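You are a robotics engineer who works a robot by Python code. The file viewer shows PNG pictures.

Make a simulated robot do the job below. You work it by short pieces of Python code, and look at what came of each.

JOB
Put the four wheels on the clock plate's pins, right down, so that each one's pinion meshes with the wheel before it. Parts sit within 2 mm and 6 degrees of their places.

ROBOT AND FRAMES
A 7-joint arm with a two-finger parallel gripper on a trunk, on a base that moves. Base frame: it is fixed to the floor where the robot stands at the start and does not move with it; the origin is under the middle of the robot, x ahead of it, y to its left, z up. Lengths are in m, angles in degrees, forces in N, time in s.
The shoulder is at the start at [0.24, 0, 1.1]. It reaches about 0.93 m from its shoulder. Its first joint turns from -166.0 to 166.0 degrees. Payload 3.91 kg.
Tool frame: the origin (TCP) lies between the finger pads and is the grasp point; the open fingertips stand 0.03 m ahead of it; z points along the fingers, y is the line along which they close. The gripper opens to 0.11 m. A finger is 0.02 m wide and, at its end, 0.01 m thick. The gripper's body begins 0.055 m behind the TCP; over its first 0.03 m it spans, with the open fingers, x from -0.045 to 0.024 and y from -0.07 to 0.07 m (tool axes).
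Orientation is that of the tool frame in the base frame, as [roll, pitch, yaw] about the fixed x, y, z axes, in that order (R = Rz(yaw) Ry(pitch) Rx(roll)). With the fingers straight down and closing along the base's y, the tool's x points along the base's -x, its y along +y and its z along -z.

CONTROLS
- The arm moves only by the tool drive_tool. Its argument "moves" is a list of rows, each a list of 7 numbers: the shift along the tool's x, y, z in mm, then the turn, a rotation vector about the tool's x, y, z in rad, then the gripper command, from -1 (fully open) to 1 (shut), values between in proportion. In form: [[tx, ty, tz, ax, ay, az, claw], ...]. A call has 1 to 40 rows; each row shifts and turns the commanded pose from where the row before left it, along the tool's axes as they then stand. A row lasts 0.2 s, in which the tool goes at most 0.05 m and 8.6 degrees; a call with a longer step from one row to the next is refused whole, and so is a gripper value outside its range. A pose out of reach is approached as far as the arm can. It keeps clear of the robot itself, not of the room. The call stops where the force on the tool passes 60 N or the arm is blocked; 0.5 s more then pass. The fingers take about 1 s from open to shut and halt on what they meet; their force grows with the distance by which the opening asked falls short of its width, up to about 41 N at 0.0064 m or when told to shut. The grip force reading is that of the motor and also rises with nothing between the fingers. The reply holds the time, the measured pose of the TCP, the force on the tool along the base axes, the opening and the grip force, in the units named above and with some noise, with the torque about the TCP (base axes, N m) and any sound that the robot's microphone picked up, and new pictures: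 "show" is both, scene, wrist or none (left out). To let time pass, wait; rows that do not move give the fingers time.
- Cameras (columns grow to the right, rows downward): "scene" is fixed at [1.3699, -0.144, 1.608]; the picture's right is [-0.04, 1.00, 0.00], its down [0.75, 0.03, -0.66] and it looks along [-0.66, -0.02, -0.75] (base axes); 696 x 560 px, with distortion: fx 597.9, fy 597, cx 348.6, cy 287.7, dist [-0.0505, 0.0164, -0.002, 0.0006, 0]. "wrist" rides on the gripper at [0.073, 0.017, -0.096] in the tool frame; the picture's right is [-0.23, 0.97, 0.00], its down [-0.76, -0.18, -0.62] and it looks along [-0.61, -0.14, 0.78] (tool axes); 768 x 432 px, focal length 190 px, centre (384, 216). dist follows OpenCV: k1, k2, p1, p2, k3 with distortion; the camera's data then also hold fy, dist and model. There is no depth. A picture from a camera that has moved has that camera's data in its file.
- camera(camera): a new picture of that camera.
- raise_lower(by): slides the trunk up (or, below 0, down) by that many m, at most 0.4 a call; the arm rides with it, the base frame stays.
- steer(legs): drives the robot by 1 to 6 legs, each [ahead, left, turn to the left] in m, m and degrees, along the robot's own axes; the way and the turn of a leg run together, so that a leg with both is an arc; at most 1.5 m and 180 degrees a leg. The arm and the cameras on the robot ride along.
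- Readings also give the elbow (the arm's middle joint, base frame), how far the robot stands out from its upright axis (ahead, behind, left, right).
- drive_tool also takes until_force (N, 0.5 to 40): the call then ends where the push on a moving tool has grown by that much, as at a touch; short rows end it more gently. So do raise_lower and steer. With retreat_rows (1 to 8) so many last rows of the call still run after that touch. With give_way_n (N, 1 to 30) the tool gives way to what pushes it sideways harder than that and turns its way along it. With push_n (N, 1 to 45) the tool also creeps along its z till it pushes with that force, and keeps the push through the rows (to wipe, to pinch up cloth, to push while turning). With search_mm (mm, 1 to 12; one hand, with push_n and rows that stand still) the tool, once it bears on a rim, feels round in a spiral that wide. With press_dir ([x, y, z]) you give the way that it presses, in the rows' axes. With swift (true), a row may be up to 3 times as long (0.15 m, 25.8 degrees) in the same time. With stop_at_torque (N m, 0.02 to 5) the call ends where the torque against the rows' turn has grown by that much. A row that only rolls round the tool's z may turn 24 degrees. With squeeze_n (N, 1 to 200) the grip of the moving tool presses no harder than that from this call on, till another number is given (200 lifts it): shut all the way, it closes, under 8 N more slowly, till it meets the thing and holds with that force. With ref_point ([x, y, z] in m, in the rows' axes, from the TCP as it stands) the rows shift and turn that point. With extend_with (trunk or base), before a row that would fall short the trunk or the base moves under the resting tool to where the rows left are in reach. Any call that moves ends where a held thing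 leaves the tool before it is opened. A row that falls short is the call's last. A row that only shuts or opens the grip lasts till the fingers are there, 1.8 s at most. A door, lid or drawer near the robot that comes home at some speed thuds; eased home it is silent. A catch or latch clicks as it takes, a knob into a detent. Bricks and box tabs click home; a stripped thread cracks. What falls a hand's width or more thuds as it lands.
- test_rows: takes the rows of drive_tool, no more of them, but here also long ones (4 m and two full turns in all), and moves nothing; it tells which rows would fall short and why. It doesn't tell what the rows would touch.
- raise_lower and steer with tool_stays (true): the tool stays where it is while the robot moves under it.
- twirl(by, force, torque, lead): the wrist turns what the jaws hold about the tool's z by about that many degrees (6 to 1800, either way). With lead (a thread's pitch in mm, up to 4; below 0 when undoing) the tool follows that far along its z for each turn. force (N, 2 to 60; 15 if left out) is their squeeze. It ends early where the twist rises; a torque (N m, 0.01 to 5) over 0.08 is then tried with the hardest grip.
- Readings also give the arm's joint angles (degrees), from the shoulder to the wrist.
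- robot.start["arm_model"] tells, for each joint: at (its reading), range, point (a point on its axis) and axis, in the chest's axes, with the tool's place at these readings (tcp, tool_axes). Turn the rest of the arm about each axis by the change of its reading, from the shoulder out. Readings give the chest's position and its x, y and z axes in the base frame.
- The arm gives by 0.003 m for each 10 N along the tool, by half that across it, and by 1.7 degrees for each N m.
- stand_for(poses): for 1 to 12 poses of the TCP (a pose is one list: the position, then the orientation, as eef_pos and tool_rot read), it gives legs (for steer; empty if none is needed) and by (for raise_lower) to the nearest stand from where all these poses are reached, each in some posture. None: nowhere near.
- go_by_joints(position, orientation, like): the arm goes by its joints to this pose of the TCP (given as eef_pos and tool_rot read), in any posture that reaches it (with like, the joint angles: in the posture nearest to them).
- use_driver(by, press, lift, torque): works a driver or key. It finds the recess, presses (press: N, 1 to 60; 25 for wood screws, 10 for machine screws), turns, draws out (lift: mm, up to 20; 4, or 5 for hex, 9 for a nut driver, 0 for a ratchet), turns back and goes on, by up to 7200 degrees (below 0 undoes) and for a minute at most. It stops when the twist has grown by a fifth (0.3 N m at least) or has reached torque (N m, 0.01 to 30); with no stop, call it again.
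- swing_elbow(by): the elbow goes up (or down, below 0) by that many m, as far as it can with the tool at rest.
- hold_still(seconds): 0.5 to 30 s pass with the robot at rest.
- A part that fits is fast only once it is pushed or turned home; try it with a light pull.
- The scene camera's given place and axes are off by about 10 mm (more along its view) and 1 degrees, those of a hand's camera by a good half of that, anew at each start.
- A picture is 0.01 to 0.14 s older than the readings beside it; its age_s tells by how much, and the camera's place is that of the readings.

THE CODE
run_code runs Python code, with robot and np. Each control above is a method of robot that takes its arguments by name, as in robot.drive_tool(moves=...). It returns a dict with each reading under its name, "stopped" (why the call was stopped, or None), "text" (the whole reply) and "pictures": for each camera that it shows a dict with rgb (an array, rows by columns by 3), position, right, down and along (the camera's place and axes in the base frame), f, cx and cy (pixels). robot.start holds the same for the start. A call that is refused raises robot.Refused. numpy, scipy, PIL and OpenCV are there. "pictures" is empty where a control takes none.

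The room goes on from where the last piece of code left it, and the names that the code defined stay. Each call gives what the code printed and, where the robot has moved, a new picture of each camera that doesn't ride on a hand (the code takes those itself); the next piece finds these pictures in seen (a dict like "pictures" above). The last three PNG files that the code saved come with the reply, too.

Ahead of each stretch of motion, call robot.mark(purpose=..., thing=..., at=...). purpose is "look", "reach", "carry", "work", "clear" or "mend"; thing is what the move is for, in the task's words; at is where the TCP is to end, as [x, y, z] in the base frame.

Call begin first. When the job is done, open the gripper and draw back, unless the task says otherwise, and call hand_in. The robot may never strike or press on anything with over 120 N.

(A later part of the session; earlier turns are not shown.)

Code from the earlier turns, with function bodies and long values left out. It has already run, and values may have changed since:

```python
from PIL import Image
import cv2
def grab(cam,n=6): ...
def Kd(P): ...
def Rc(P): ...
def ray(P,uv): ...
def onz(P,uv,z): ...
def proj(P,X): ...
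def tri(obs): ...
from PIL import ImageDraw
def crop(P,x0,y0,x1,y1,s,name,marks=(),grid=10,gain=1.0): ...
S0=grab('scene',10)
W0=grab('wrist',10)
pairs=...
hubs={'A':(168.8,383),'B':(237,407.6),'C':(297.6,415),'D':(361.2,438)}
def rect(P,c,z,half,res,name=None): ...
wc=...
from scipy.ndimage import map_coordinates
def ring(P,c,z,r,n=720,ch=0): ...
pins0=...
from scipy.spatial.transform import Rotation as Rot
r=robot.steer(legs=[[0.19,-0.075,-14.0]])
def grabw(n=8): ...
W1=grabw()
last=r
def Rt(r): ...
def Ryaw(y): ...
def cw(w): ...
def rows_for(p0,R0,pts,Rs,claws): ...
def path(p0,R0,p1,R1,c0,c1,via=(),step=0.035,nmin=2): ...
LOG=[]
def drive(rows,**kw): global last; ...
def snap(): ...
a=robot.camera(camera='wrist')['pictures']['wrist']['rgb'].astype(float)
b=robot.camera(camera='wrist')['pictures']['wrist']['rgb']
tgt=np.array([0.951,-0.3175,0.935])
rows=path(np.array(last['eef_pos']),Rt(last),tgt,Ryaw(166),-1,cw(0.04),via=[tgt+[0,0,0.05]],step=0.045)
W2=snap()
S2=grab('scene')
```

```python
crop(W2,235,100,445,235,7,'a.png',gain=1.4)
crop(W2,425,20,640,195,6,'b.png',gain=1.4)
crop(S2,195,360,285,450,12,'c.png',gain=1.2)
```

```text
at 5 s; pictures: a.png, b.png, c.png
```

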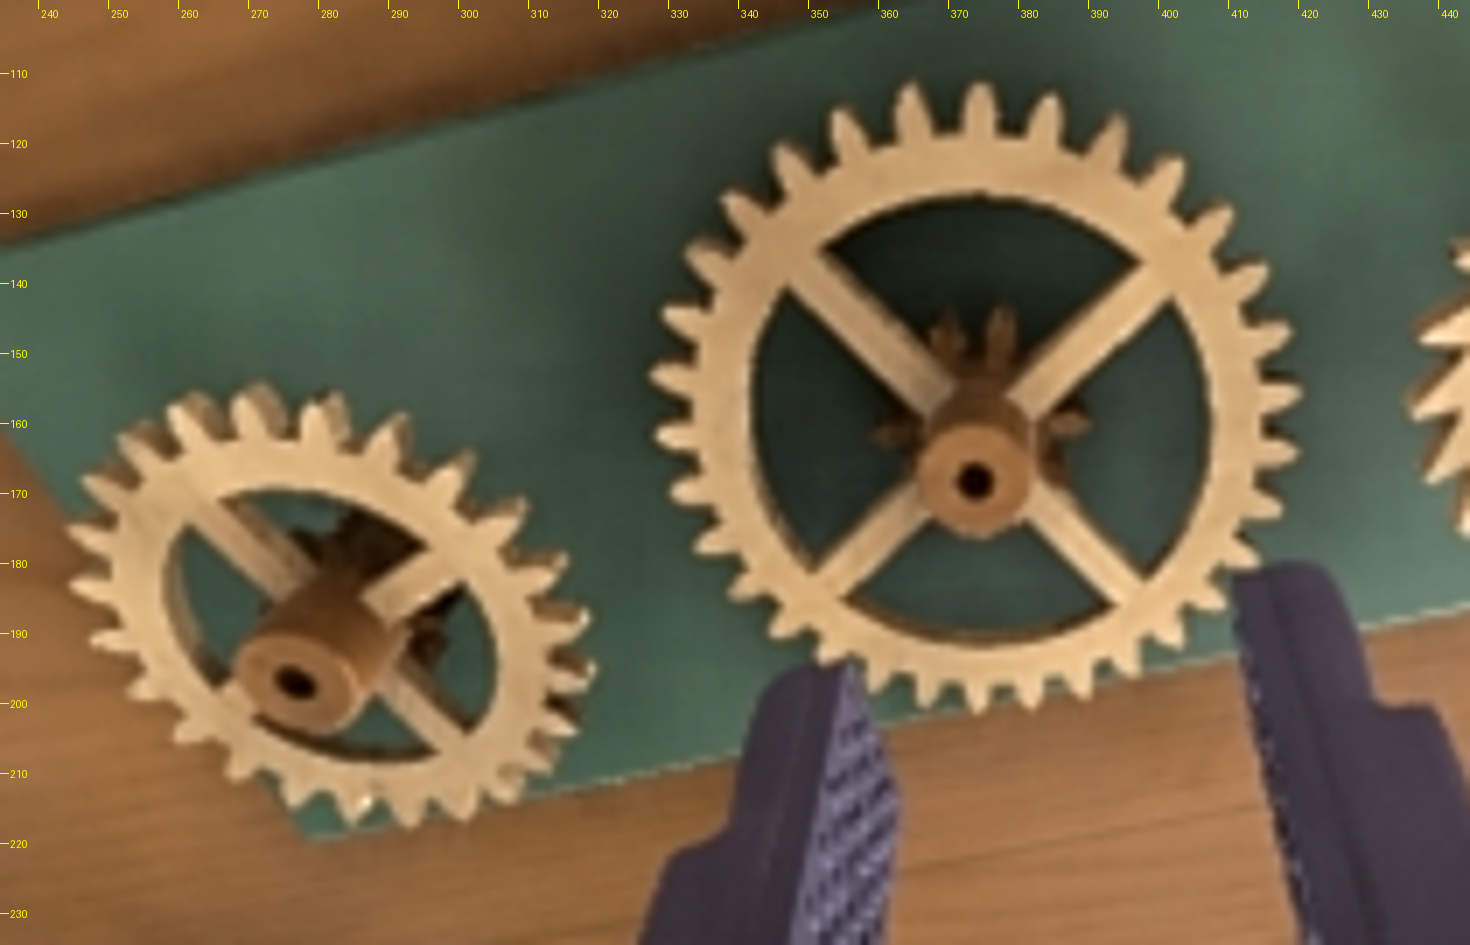

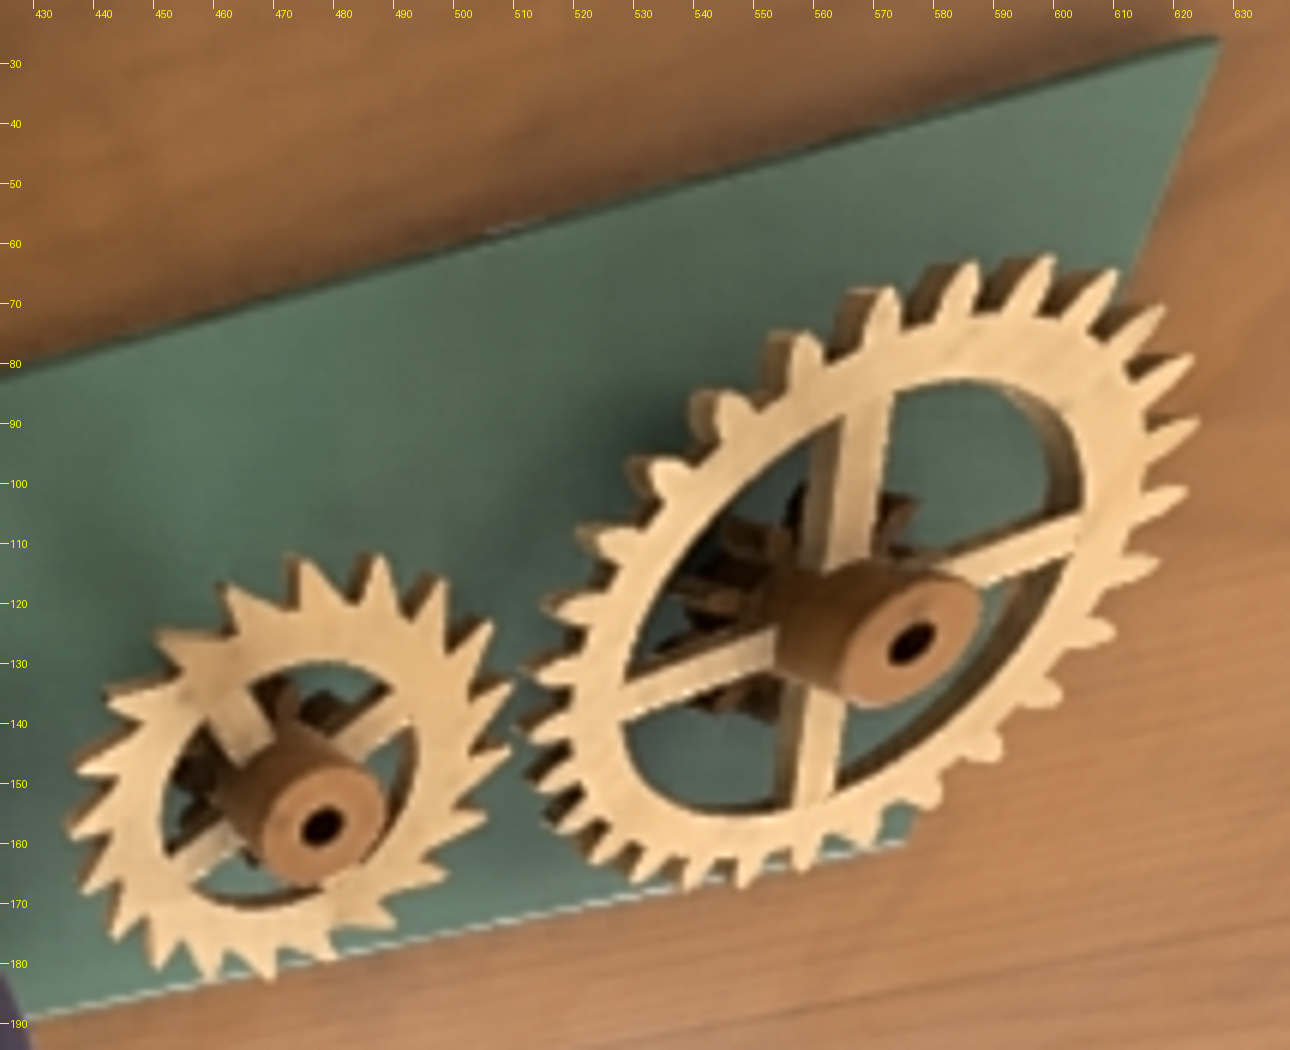

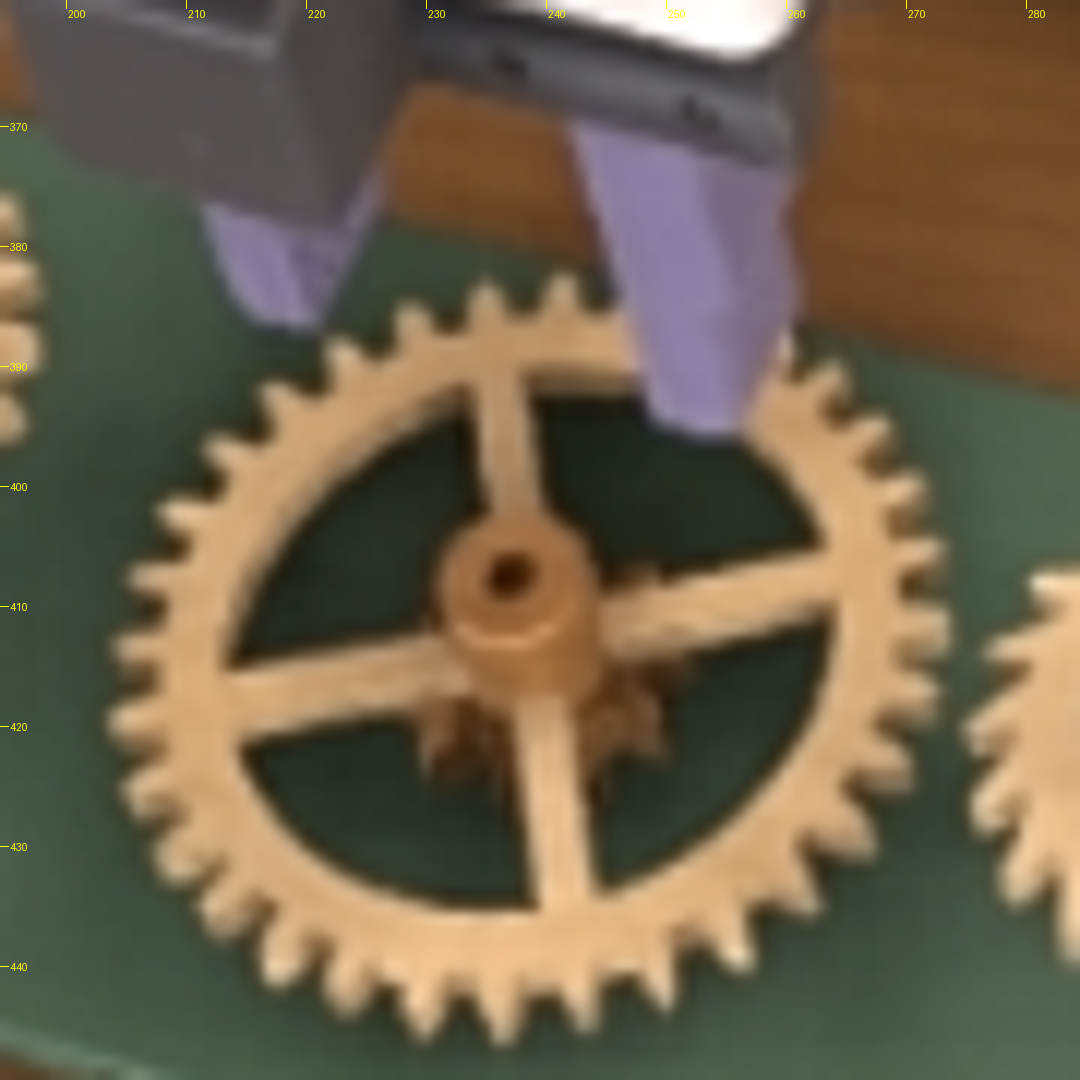

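```python
crop(W1,95,65,360,225,5,'a.png',gain=1.5)
crop(W1,230,160,510,270,5,'b.png',gain=1.5)
crop(W0,290,160,500,240,7,'c.png',gain=1.6)
```

```text
at 5 s; pictures: a.png, b.png, c.png
```

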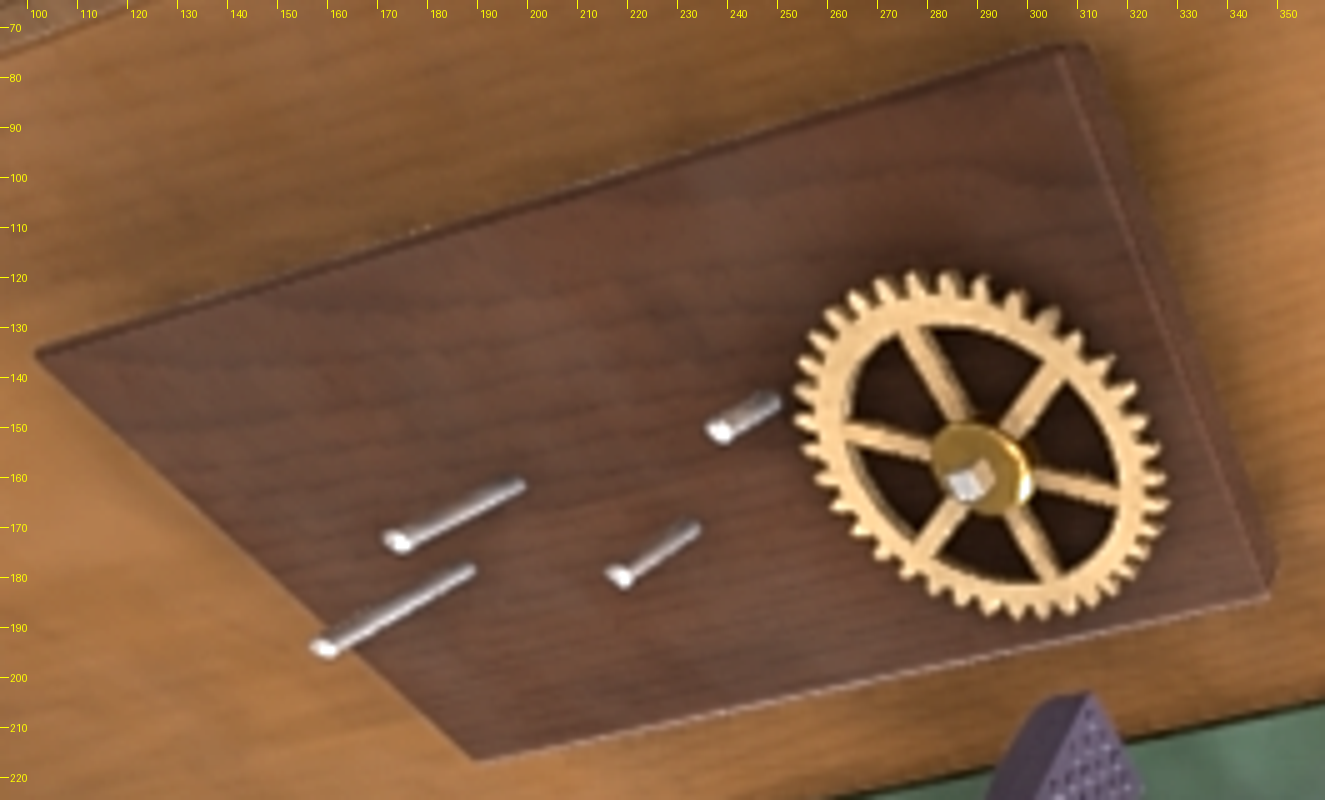

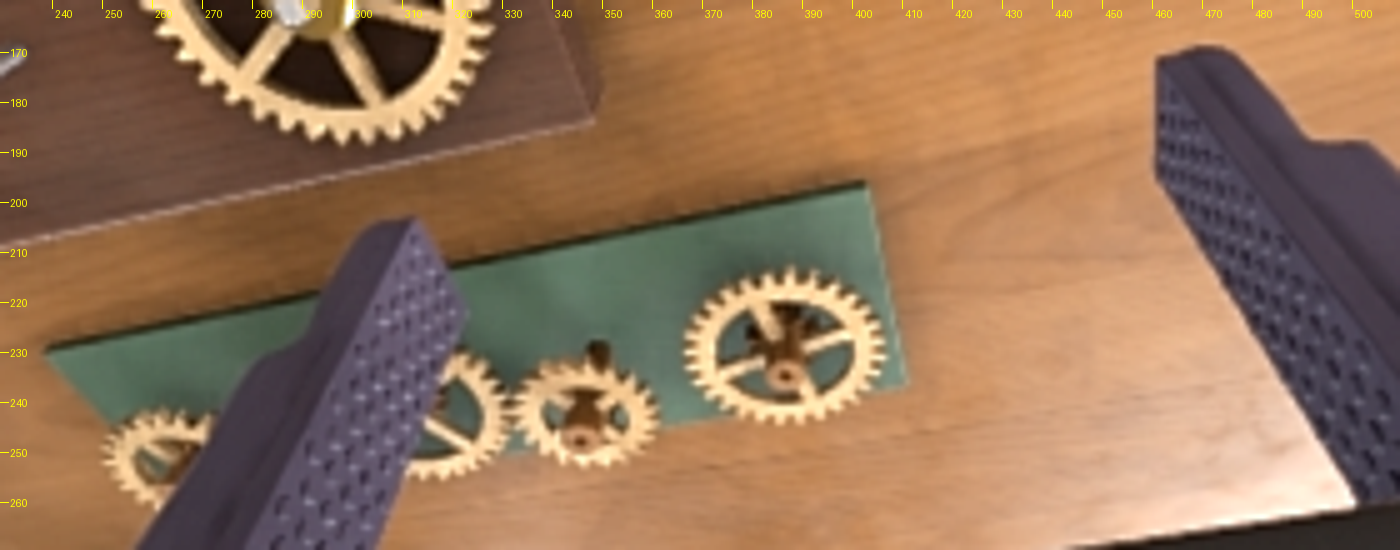

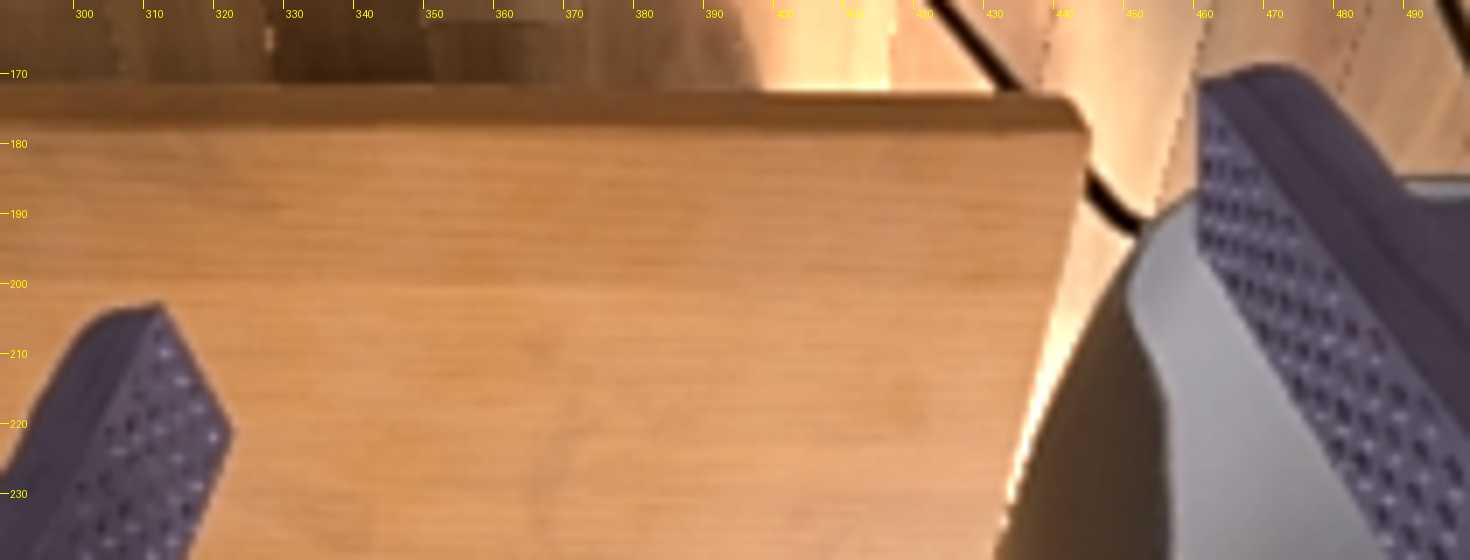

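```python
from scipy.optimize import least_squares
def blob(P,uv,rad,dark=True):
    g=P['rgb'][...,0].astype(float) if dark else P['rgb'][...,2].astype(float)
    u=np.array(uv,float)
    for it in range(4):
        d=np.arange(-rad,rad+.01,.125);X,Y=np.meshgrid(u[0]+d,u[1]+d)
        v=map_coordinates(g,[Y,X],order=3);m=(X-u[0])**2+(Y-u[1])**2<=rad**2
        if dark: v=-v
        hi=v[m].max();lo=np.percentile(v[m],20);w=np.clip(v-(lo+.4*(hi-lo)),0,.4*(hi-lo))*m
        u=np.array([(w*X).sum(),(w*Y).sum()])/w.sum()
    return u
V={'W0':W0,'W1':W1,'W2':W2}
for P in V.values(): P['cx']=383.5;P['cy']=215.5
Rm0=Rot.from_euler('xyz',[-38.58,0,103.15],degrees=True).as_matrix(); tm0=np.array([0.073,0.0174,-0.0955])
def toolpose(P):
    R2=Rc(P)@Rm0.T; R=Rot.from_matrix([R2,P['R']]).mean().as_matrix()
    return .5*(P['p']+P['position']-R@tm0),R
OBS=[] # (point, view, uv, sigma)
def add(n,v,uv,s=.5): OBS.append((n,v,np.array(uv,float),s))
for k in hubs: add('h'+k,'S',blob(S0,hubs[k],3.5),.15)
for k,uv in {'A':(276.7,197),'B':(373.8,168.3),'C':(478,157.3),'D':(576.4,126.6)}.items(): add('h'+k,'W2',blob(W2,uv,6),.15)
add('hC','W1',blob(W1,(345.6,247.6),1.8),.3);add('hD','W1',blob(W1,(386.6,234.6),1.8),.3)
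for k,(a,b) in pairs.items():
    s=.4 if 'top' in k else .8
    add(k,'S',a,s);add(k,'W0',b,s*1.3)
for k,uv in {'p1top':(238.4,150.7),'p2top':(218.5,179.8),'p3top':(174,172.8),'p4top':(159.3,194.1),'gtop':(287.5,161.5)}.items(): add(k,'W1',uv,.4)
for k,uv in {'p1b':(248.2,144.6),'p2b':(232.7,170.2),'p3b':(197.6,161.4),'cFL':(101.7,136),'cFR':(306.4,75),'cNL':(189,216.6),'mat':(238.6,230),'mat2':(403,196.6)}.items(): add(k,'W1',uv,.7)
add('mat2','W2',(627.7,26.5),.7);add('mat3','W2',(575,160.3),.7);add('mat3','W1',(410.8,236.6),.7);add('mat3','S',(110+1099/4-.5,230+1082/4-.5),.8)
add('mat4','W2',(278.5,219.6),.7);add('mat4','S',(110+56/4-.5,230+778/4-.5),.8);add('mat','W2',(221,139.5),.9)
add('tc','W0',(445.3,178.5),.5);add('tc','S',(627,315.5),1.)
# finger corners: (sx, sy, width, view, uv, sigma)
FW=[(1,-1,.11,(312.5,202.7)),(-1,-1,.11,(323,221.3)),(1,1,.11,(460.6,170.8)),(-1,1,.11,(460.5,195.3)),(1,-1,.04,(356,193.4)),(-1,-1,.04,(363.6,213.5)),(1,1,.04,(410.3,181.5))]
FS=[(-1,1,.04,'W2',(248.5,394.3)),(-1,-1,.04,'W2',(220.6,387.3))]
groups=[['p1b','p2b','p3b','cFL','cFR','cNL'],['mat','mat2','mat3','mat4']]
verts=[('p1b','p1top'),('p2b','p2top'),('p3b','p3top')]
def normpt(P,uv):
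    K,d=Kd(P); return cv2.undistortPoints(np.array([[uv]],float),K,d)[0,0]
def mk(P,R,t):
    Q=dict(P);Q['position']=t;Q['right'],Q['down'],Q['along']=R.T;return Q
EXTRA=[]
def BA(verbose=True):
    global CAL
    names=sorted({o[0] for o in OBS});vs=list(V)
    allv=dict(V,S=S0)
    X0=np.array([tri([(allv[o[1]],o[2]) for o in OBS if o[0]==n])[0] for n in names])
    nob=[normpt(allv[o[1]],o[2]) for o in OBS];tp={v:toolpose(V[v]) for v in vs};RS=Rc(S0)
    nfw=[normpt(W0,f[3]) for f in FW];nfs=[normpt(S0,f[4]) for f in FS]
    def un(x):
        c={'S':(Rot.from_rotvec(x[:3]).as_matrix()@RS,S0['position']+x[3:6])}
        Rm=Rot.from_rotvec(x[6:9]).as_matrix()@Rm0;tm=tm0+x[9:12];T={}
        for i,v in enumerate(vs):
            d=x[14+6*i:20+6*i];p,R=tp[v];R=Rot.from_rotvec(d[:3]).as_matrix()@R;p=p+d[3:];T[v]=(p,R);c[v]=(R@Rm,p+R@tm)
        return c,Rm,tm,T,dict(zip(names,X0+x[14+6*len(vs):].reshape(-1,3)))
    def f(x):
        c,Rm,tm,T,X=un(x);e=[]
        for o,n in zip(OBS,nob):
            R,t=c[o[1]];q=R.T@(X[o[0]]-t);e+=list((q[:2]/q[2]-n)*allv[o[1]]['f']/o[3])
        a=.01+x[12];zt=.03+x[13]
        for F,n in zip(FW,nfw):
            q=Rm.T@(np.array([F[0]*a,F[1]*F[2]/2,zt])-tm);e+=list((q[:2]/q[2]-n)*189.8/.4)
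        for F,n in zip(FS,nfs):
            p,R=T[F[3]];q=c['S'][0].T@(p+R@np.array([F[0]*a,F[1]*F[2]/2,zt])-c['S'][1]);e+=list((q[:2]/q[2]-n)*598/.6)
        for g in groups:
            z=np.array([X[k][2] for k in g]);e+=list((z-z.mean())/.0003)
        for u,v in verts: e+=list((X[u]-X[v])[:2]/.0001)
        for fn in EXTRA: e+=list(fn(c,Rm,tm,T,X))
        e+=list(x[:3]/.017)+list(x[3:6]/.012)+list(x[6:9]/.01)+list(x[9:12]/.005)+[x[12]/.002,x[13]/.0005]
        for i in range(len(vs)): e+=list(x[14+6*i:17+6*i]/.001)+list(x[17+6*i:20+6*i]/.0004)
        return np.array(e)
    s=least_squares(f,np.zeros(14+6*len(vs)+X0.size),x_scale=.001,loss='soft_l1',f_scale=2)
    c,Rm,tm,T,X=un(s.x);CAL=dict(c=c,Rm=Rm,tm=tm,T=T,X=X,x=s.x)
    sd=np.sqrt(np.diag(np.linalg.inv(s.jac.T@s.jac)))
    if verbose:
        print('rms',np.sqrt(np.mean(s.fun**2)),'scene',np.degrees(s.x[:3]),s.x[3:6],'mount',np.degrees(s.x[6:9]),s.x[9:12],'sd',np.degrees(sd[6:9]),sd[9:12],'finger',s.x[12:14])
        for i,o in enumerate(OBS):
            if np.abs(s.fun[2*i:2*i+2]).max()>2: print('  big',o[:2],s.fun[2*i:2*i+2]*o[3])
        print('finger res',s.fun[2*len(OBS):2*len(OBS)+2*len(FW)+2*len(FS)].round(1))
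        for i,n in enumerate(names):
            if not n.startswith('_'): print(n,X[n],(sd[14+6*len(vs)+3*i:][:3]*1000).round(1))
        for i,v in enumerate(vs): print(v,T[v][0],np.degrees(s.x[14+6*i:17+6*i]).round(2),(s.x[17+6*i:20+6*i]*1000).round(2))
BA()
```

```text
rms 0.43232222361885625 scene [-1.1662 -0.5105  0.2283] [-0.0039  0.0083 -0.016 ] mount [-0.4208  0.6494  0.3044] [ 0.0033 -0.0012  0.0045] sd [0.1195 0.1963 0.0899] [0.0005 0.0003 0.0006] finger [-0.0002 -0.0001]
finger res [ 0.1 -0.6  0.9  1.  -0.1  0.4 -0.5 -1.1  0.3 -0.5  0.9  0.6 -1.3  0.6  0.3 -1.   0.8 -1.3]
cFL [ 0.6153 -0.4491  0.8323] [1.2 1.8 1.4]
cFR [ 0.7043 -0.1168  0.8323] [0.9 0.9 1.4]
cNL [ 0.7736 -0.4923  0.8323] [1.3 1.6 1.4]
gtop [ 0.7769 -0.2094  0.8575] [0.7 0.7 1.2]
hA [ 0.9252 -0.4286  0.8572] [0.6 0.8 1. ]
hB [ 0.9511 -0.3279  0.8386] [0.6 0.5 1. ]
hC [ 0.9747 -0.2362  0.8652] [0.5 0.4 0.9]
hD [ 0.9969 -0.1491  0.8471] [0.6 0.6 0.9]
mat [ 0.8541 -0.4709  0.8056] [1.  1.4 1.2]
mat2 [ 0.9522 -0.0873  0.8055] [0.9 0.9 1.1]
mat3 [ 1.0663 -0.1167  0.8056] [1.1 0.9 1.2]
mat4 [ 0.9672 -0.5007  0.8056] [1.1 1.4 1.2]
p1b [ 0.7303 -0.2594  0.8324] [0.7 0.8 1.3]
p1top [ 0.7303 -0.2594  0.8603] [0.7 0.8 1.2]
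p2b [ 0.747  -0.3199  0.8324] [0.7 0.9 1.3]
p2top [ 0.747  -0.3199  0.8694] [0.7 0.9 1.2]
p3b [ 0.709  -0.3579  0.8324] [0.8 1.  1.3]
p3top [ 0.709  -0.3579  0.8785] [0.8 1.  1.3]
p4top [ 0.7196 -0.4049  0.8873] [0.8 1.1 1.3]
tc [0.7344 0.2914 0.793 ] [1.7 1.2 2.3]
W0 [0.6091 0.1928 1.0515] [-0.01 -0.01 -0.01] [-0.03 -0.1   0.08]
W1 [ 0.8139 -0.0596  1.051 ] [ 0.01 -0.01 -0.01] [ 0.06 -0.01 -0.1 ]
W2 [ 0.9521 -0.3157  0.9348] [0.01 0.02 0.01] [-0.02  0.1   0.03]
at 5 s; pictures: none, as the robot has not moved
```

```python
def cal(v,P=None):
    P=P if P is not None else (S0 if v=='S' else V[v]); return mk(P,*CAL['c'][v])
def calw(P):
    P=dict(P,cx=383.5,cy=215.5);p,R=toolpose(P);return mk(P,R@CAL['Rm'],p+R@CAL['tm'])
def calt(P):
    return mk(dict(P,cx=383.5,cy=215.5),CAL['Rm'],CAL['tm'])
NT={'G':36,'B':32,'D':28,'A':24,'C':20}
def samp(P,X,ch=0):
    uv=proj(P,X.reshape(-1,3));return map_coordinates(P['rgb'][...,ch].astype(float),[uv[:,1],uv[:,0]],order=1,cval=np.nan).reshape(X.shape[:-1])
def wheelmask(x,y,N,ph,soft=.0005,rin=None):
    r=np.hypot(x,y);a=np.arctan2(y,x)-ph;Rp=N*.0015
    t=np.abs((a+np.pi/N)%(2*np.pi/N)-np.pi/N)*r
    hw=np.interp(r,[Rp-.004,Rp,Rp+.003],[.0024,.0019,.0007])
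    d=np.maximum(np.minimum(hw-t,Rp+.003-r),Rp-.004-r)
    d=np.minimum(d,r-(rin or Rp-.0118))
    return 1/(1+np.exp(-np.clip(d/soft,-30,30)))
def pixrays(P,c,r0,r1):
    a=np.linspace(0,2*np.pi,60);uv=proj(P,c+r1*np.stack([np.cos(a),np.sin(a),0*a],1))
    h,w=P['rgb'].shape[:2];x0,y0=np.maximum(uv.min(0).astype(int),0);x1,y1=np.minimum(uv.max(0).astype(int)+2,[w,h])
    U,Vv=np.meshgrid(np.arange(x0,x1),np.arange(y0,y1));U=U.ravel();Vv=Vv.ravel()
    K,d=Kd(P);n=cv2.undistortPoints(np.stack([U,Vv],1)[:,None].astype(float),K,d)[:,0];D=np.c_[n,np.ones(len(n))]@Rc(P).T
    X=P['position']+D*((c[2]-P['position'][2])/D[:,2])[:,None];r=np.hypot(*(X-c)[:,:2].T);m=(r>r0)&(r<r1)
    return D[m],P['rgb'][Vv[m],U[m]].astype(float),U[m],Vv[m]
def fitwheel(P,c,N,fixz=False,maskfn=None):
    Rp=N*.0015;c=np.array(c,float);best=None
    for rep,soft in enumerate((.001,.0004)):
        D,I,U,Vv=pixrays(P,c,Rp-.016,Rp+.007)
        m=~((I[:,2]>I[:,1]+2)&(I[:,2]>40))
        if maskfn is not None: m&=maskfn(U,Vv)
        D=D[m];I=I[m,0];hi=np.percentile(I,90);y=np.clip((I/hi-.45)/.4,0,1)
        def f(x):
            X=P['position']+D*((c[2]+(0 if fixz else x[2])-P['position'][2])/D[:,2])[:,None]
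            return np.r_[wheelmask(X[:,0]-c[0]-x[0],X[:,1]-c[1]-x[1],N,x[3],soft)-y,x[2]*10]
        ss=[least_squares(f,[0,0,0,p],x_scale=[.001,.001,.001,.02]) for p in (np.arange(4)*np.pi/2/N if best is None else [best.x[3]])]
        best=min(ss,key=lambda s:s.cost);c=c+best.x[:3]
    return c,np.degrees(best.x[3])%(360/N),np.sqrt(np.mean(best.fun**2))
X=CAL['X']
for k in 'BDA':
    ob=[]
    for v in ('S','W2'):
        c,ph,e=fitwheel(cal(v),X['h'+k]-[0,0,.016],NT[k]);print(k,v,c,round(ph,2),round(e,3));ob.append((cal(v),proj(cal(v),c)[0]))
    print(' tri',tri(ob),X['h'+k])
ob=[]
for v in ('S','W0','W1'):
    c,ph,e=fitwheel(cal(v),np.r_[X['gtop'][:2],.841],36);print('G',v,c,round(ph,2),round(e,3));ob.append((cal(v),proj(cal(v),c)[0]))
print(tri(ob))
def gam(a,g=.55): return (255*(a/255.)**g).astype(np.uint8)
Image.fromarray(np.vstack([np.hstack([gam(rect(cal(v),X['h'+k],X['h'+k][2]-.025,.025,.000135)) for k in 'BDAC']) for v in ('S','W2')])).save('a.png')
crop(S0,600,295,650,335,12,'b.png',marks=[(627,315.5)])
```

```text
B S [ 0.9568 -0.3251  0.8343] 4.3 0.212
B W2 [ 0.9506 -0.3275  0.8263] 4.46 0.193
 tri (array([ 0.9513, -0.3278,  0.8241]), [array([-0.1, -0. ]), array([ 0.1, -0.1])]) [ 0.9511 -0.3279  0.8386]
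D S [ 1.0044 -0.149   0.8467] 8.39 0.209
D W2 [ 0.9947 -0.1518  0.8372] 8.58 0.296
 tri (array([ 0.9974, -0.149 ,  0.8328]), [array([ 0.1, -0.1]), array([-0.3,  0.2])]) [ 0.9969 -0.1491  0.8471]
A S [ 0.9387 -0.4199  0.865 ] 3.48 0.252
A W2 [ 0.9244 -0.4255  0.847 ] 3.75 0.25
 tri (array([ 0.9254, -0.4288,  0.8427]), [array([-0.1, -0.1]), array([ 0.2, -0. ])]) [ 0.9252 -0.4286  0.8572]
G S [ 0.7852 -0.2081  0.8509] 7.02 0.246
G W0 [ 0.7734 -0.2036  0.8454] 7.26 0.238
G W1 [ 0.7766 -0.2071  0.8445] 7.21 0.192
(array([ 0.777 , -0.2093,  0.8409]), [array([-0.1, -0.2]), array([ 0.2, -0. ]), array([-0.,  0.])])
at 5 s; pictures: a.png, b.png
```

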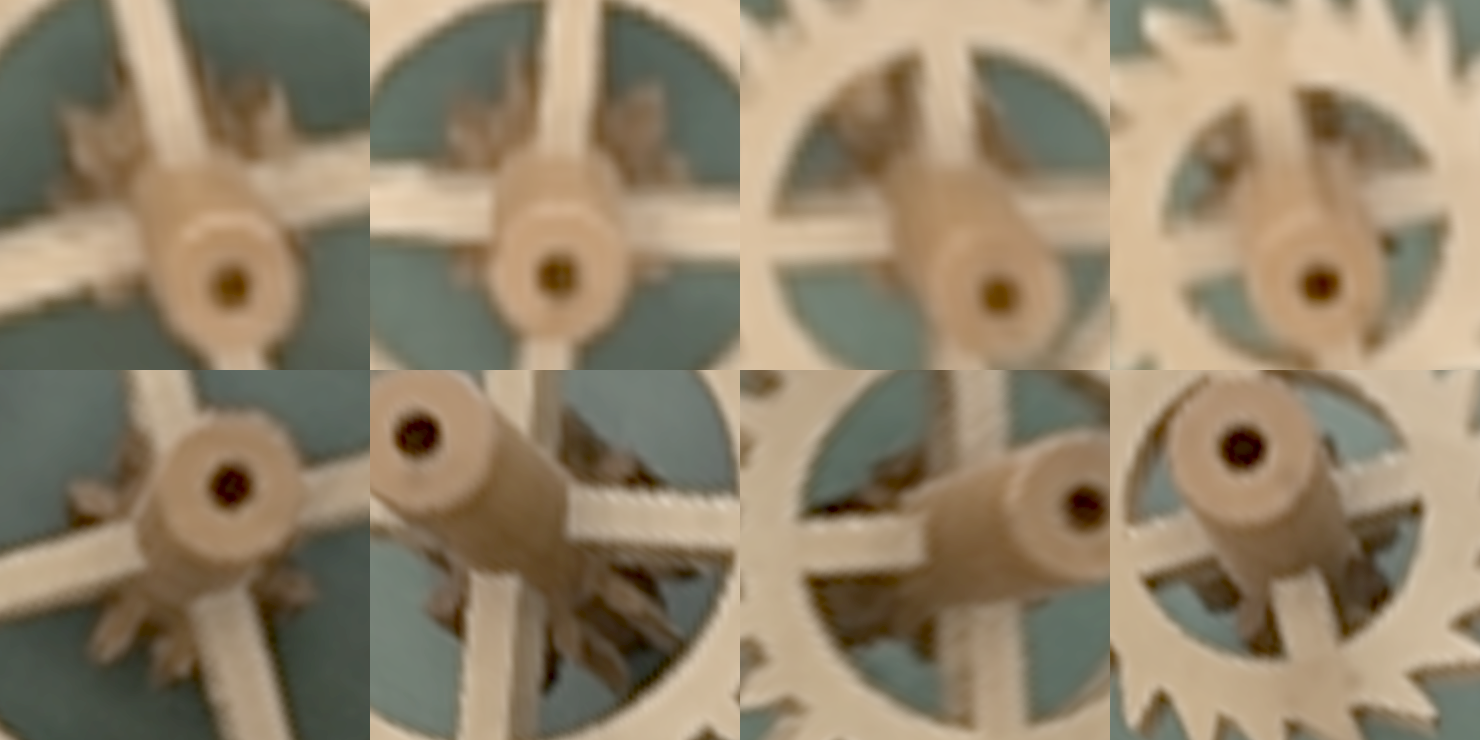

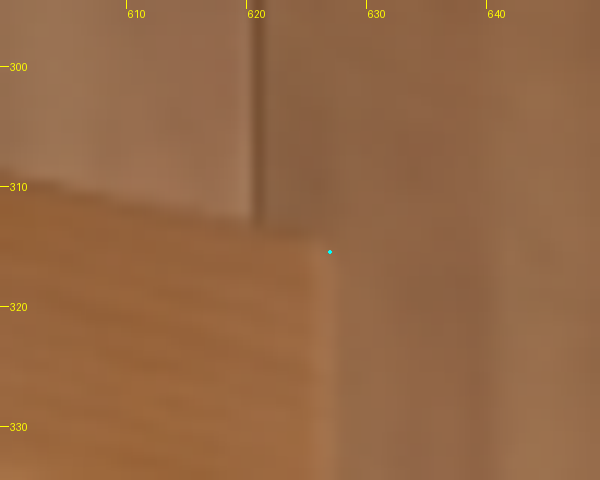

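```python
for i,o in enumerate(OBS):
    if o[0]=='tc' and o[1]=='S': OBS[i]=('tc','S',np.array([627.7,314.4]),.7)
tgt=np.array([0.9511,-0.3279,0.857])
robot.mark(purpose='reach',thing='largest wheel',at=tgt.tolist())
p,R=CAL['T']['W2']
drive(path(p,R,tgt,Ryaw(166),cw(.04),cw(.034),via=[tgt+[0,0,.045]],step=.022))
W3=snap();S3=grab('scene');print(toolpose(W3)[0])
uv=blob(W3,proj(calw(W3),CAL['X']['hB'])[0],8);print(uv,proj(calw(W3),CAL['X']['hB']))
print('hub in tool',onz(calt(W3),uv,toolpose(W3)[0][2]-CAL['X']['hB'][2]))
crop(W3,290,100,480,270,6,'a.png',gain=1.4,marks=[uv])
Image.fromarray(W3['rgb']).resize((1536,864),Image.BICUBIC).save('b.png')
```

```text
{'clock': 6.2, 'eef_pos': [0.9511, -0.3297, 0.8586], 'tool_rot': [180.0, -0.2, 166.0], 'contact_force': [0.2, -0.9, -0.3], 'moment': [-0.01, -0.05, 0.0], 'width': 0.0338, 'gripper_force': 0.0, 'stopped': None}
['joint angles: [-39.8, 91.3, 96.7, 86.9, 88.2, 83.5, 133.0]', "joints allow a turn about the tool's z of: [40.0, -300.0]", 'trunk travel left (down, up): [-0.615, 0.067]']
cam in tool [ 0.0721  0.0176 -0.0958] [-38.7153   0.0389 103.2133]
[ 0.9516 -0.3298  0.8588]
[386.4753 205.3948] [[387.7356 204.6692]]
hub in tool [0.0005 0.0007 0.0202]
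at 6 s; pictures: scene, a.png, b.png
```

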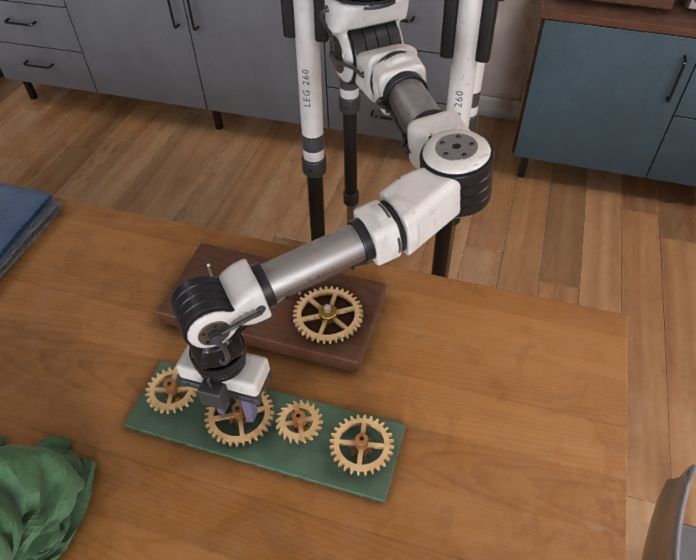

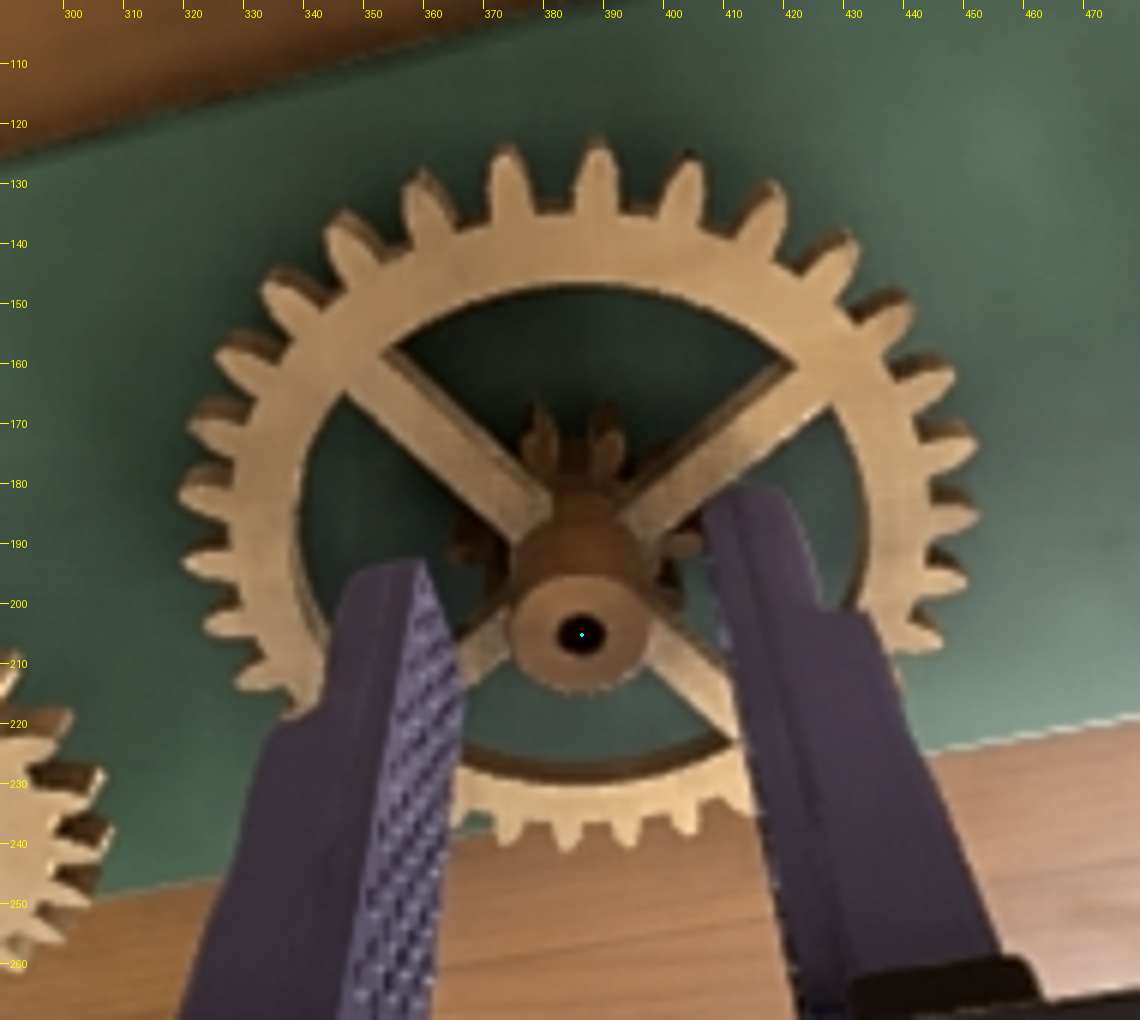

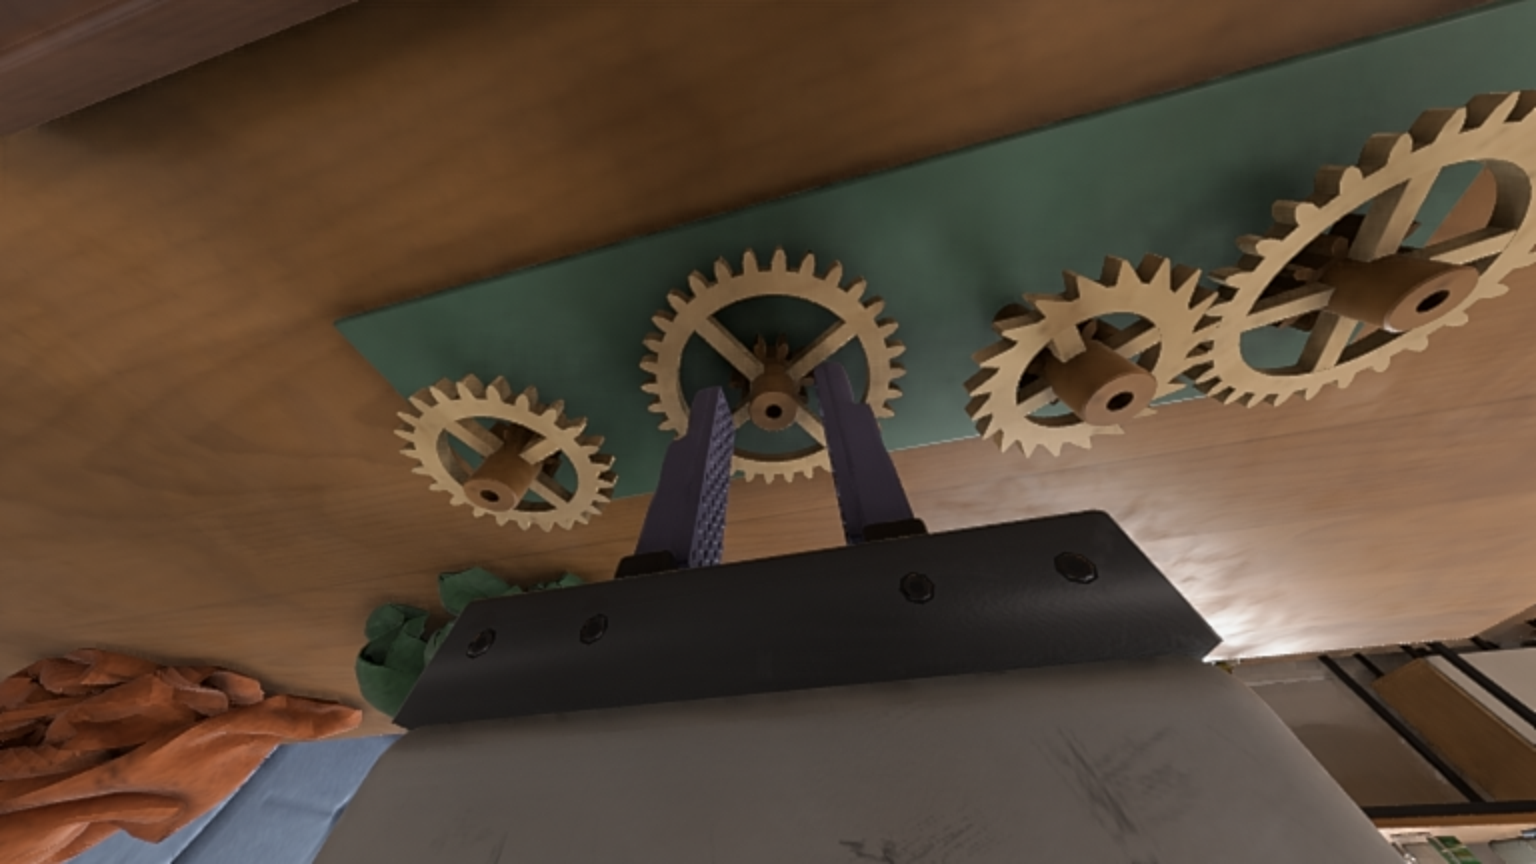

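```python
def addview(n,P):
    P['cx']=383.5;P['cy']=215.5;V[n]=P
addview('W3',W3)
for k,rad in (('A',8),('B',7),('C',10),('D',11)):
    u0=proj(calw(W3),CAL['X']['h'+k])[0];u=blob(W3,u0,rad);print(k,u0,u);add('h'+k,'W3',u,.15 if k=='B' else .3)
FW+=[(1,-1,.034,(359.8,192.4)),(-1,-1,.034,(367,212.8)),(1,1,.034,(406,182.4))]
BA()
print('hub in tool',CAL['T']['W3'][1].T@(CAL['X']['hB']-CAL['T']['W3'][0]))
hB=CAL['X']['hB']
Image.fromarray(np.hstack([gam(rect(cal('W3'),hB,hB[2]-.0142,.056,.00016),.8),gam(rect(cal('W3'),hB,hB[2]-.022,.028,.00008),.5)])).save('a.png')
```

```text
A [244.5934 247.289 ] [244.5711 247.5691]
B [387.7356 204.6692] [386.4755 205.3932]
C [562.4878 199.2748] [559.4847 200.1606]
D [719.58   149.1088] [715.7053 150.0089]
rms 0.46986491100595046 scene [-1.2731 -0.5263  0.3023] [-0.0036  0.0098 -0.0159] mount [-0.3964  0.6404  0.3193] [ 0.0032 -0.0012  0.0045] sd [0.107  0.1607 0.0882] [0.0004 0.0003 0.0006] finger [-0.0002 -0.0001]
finger res [-0.  -0.6  0.8  0.8 -0.1  0.3 -0.5 -1.3  0.2 -0.6  0.7  0.4 -1.3  0.6  0.4 -0.2  1.2  0.4 -1.   0.5  0.3 -1.4  0.9 -1.7]
cFL [ 0.6151 -0.4504  0.8317] [1.1 1.7 1.3]
cFR [ 0.7043 -0.1173  0.8317] [0.8 0.9 1.3]
cNL [ 0.7737 -0.4936  0.8317] [1.2 1.5 1.3]
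gtop [ 0.7771 -0.21    0.857 ] [0.6 0.7 1.2]
hA [ 0.9255 -0.4294  0.8567] [0.4 0.7 0.9]
hB [ 0.9515 -0.3285  0.8382] [0.4 0.4 0.8]
hC [ 0.9751 -0.2366  0.8648] [0.4 0.4 0.7]
hD [ 0.9973 -0.1495  0.8466] [0.5 0.5 0.8]
mat [ 0.8544 -0.4719  0.8051] [0.8 1.3 1.1]
mat2 [ 0.9525 -0.0877  0.805 ] [0.8 0.9 1. ]
mat3 [ 1.0667 -0.1171  0.8052] [1.  0.9 1.1]
mat4 [ 0.9677 -0.5017  0.8052] [1.  1.3 1.1]
p1b [ 0.7304 -0.2602  0.8318] [0.6 0.8 1.3]
p1top [ 0.7304 -0.2602  0.8597] [0.6 0.8 1.2]
p2b [ 0.7471 -0.3208  0.8318] [0.7 0.8 1.3]
p2top [ 0.7471 -0.3208  0.8689] [0.7 0.8 1.2]
p3b [ 0.709  -0.3589  0.8318] [0.7 0.9 1.3]
p3top [ 0.709  -0.3589  0.878 ] [0.7 0.9 1.2]
p4top [ 0.7197 -0.4059  0.8869] [0.8 1.  1.2]
tc [0.7337 0.2912 0.7943] [1.4 1.2 2. ]
W0 [0.609  0.1928 1.0514] [ 0.01 -0.   -0.02] [-0.08 -0.05  0.02]
W1 [ 0.814  -0.0597  1.051 ] [ 0.01 -0.01 -0.  ] [ 0.09 -0.09 -0.11]
W2 [ 0.9523 -0.3162  0.9347] [-0.    0.01  0.02] [ 0.15 -0.36 -0.08]
W3 [ 0.9514 -0.3292  0.859 ] [-0.   -0.   -0.02] [-0.17  0.56  0.19]
hub in tool [0.     0.0007 0.0208]
at 6 s; pictures: a.png
```

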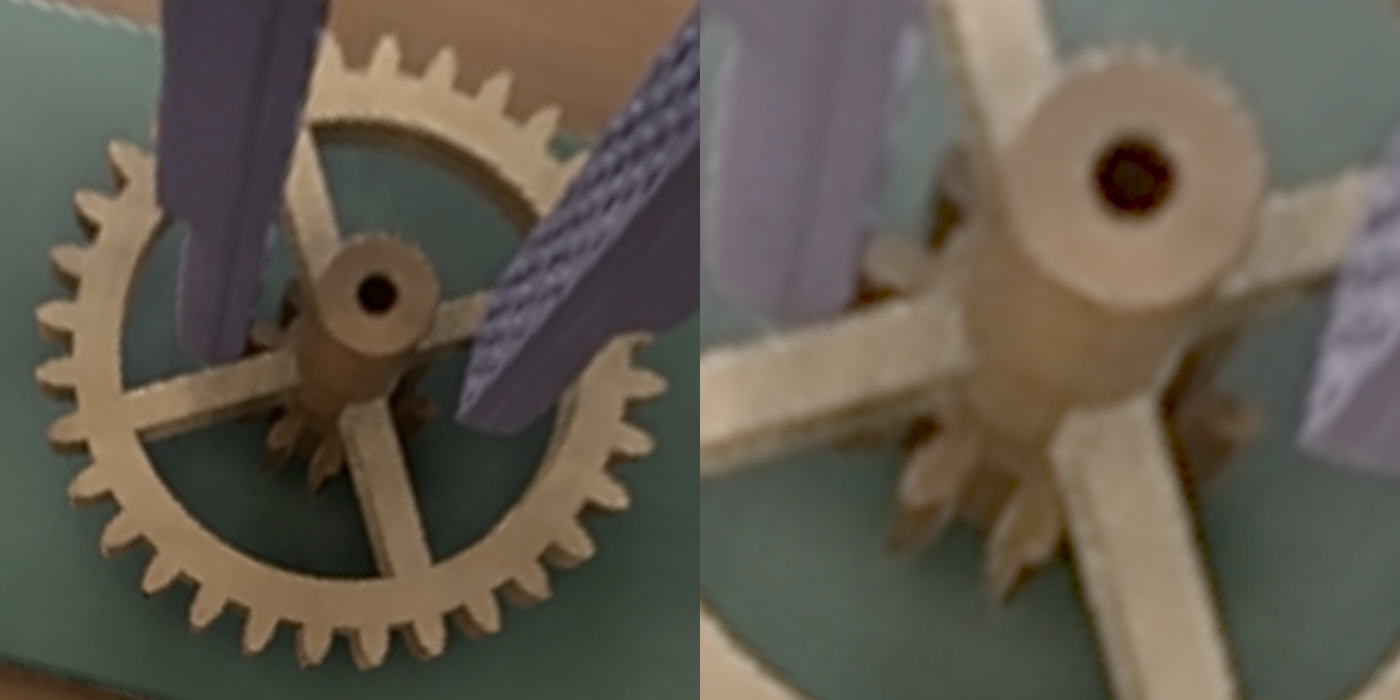

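```python
def outline(c,N,ph,R=np.eye(3),add_=.0026):
    Rp=N*.0015;pts=[]
    for i in range(N):
        a=np.radians(ph)+2*np.pi*i/N;u=np.array([np.cos(a),np.sin(a),0]);v=np.array([-np.sin(a),np.cos(a),0])
        for r,w in ((Rp-.004,-.0018),(Rp,-.0018),(Rp+add_,-.0005),(Rp+add_,.0005),(Rp,.0018),(Rp-.004,.0018)): pts.append(r*u+w*v)
    return c+np.array(pts+pts[:1])@R.T
def circ(c,r,R=np.eye(3)):
    a=np.linspace(0,2*np.pi,50);return c+(r*np.stack([np.cos(a),np.sin(a),0*a],1))@R.T
def over(P,c,half,s,lines,g=.55):
    u=proj(P,c)[0];x0,y0=int(u[0])-half,int(u[1])-half
    I=Image.fromarray(gam(P['rgb'],g)).crop((x0,y0,x0+2*half,y0+2*half)).resize((2*half*s,2*half*s),Image.BICUBIC);D=ImageDraw.Draw(I)
    for L,col in lines: D.line([tuple(x) for x in (proj(P,L)-[x0,y0]+.5)*s],fill=col)
    return np.array(I)
L=[(outline(hB-[0,0,.0205],10,33.6),'cyan')]
Image.fromarray(np.vstack([np.hstack([over(cal(v),hB-[0,0,.02],h,s,l) for v,h,s in (('W3',30,8),('W2',24,10),('S',20,12))]) for l in (L,[])])).save('a.png')
```

```text
at 6 s; pictures: a.png
```

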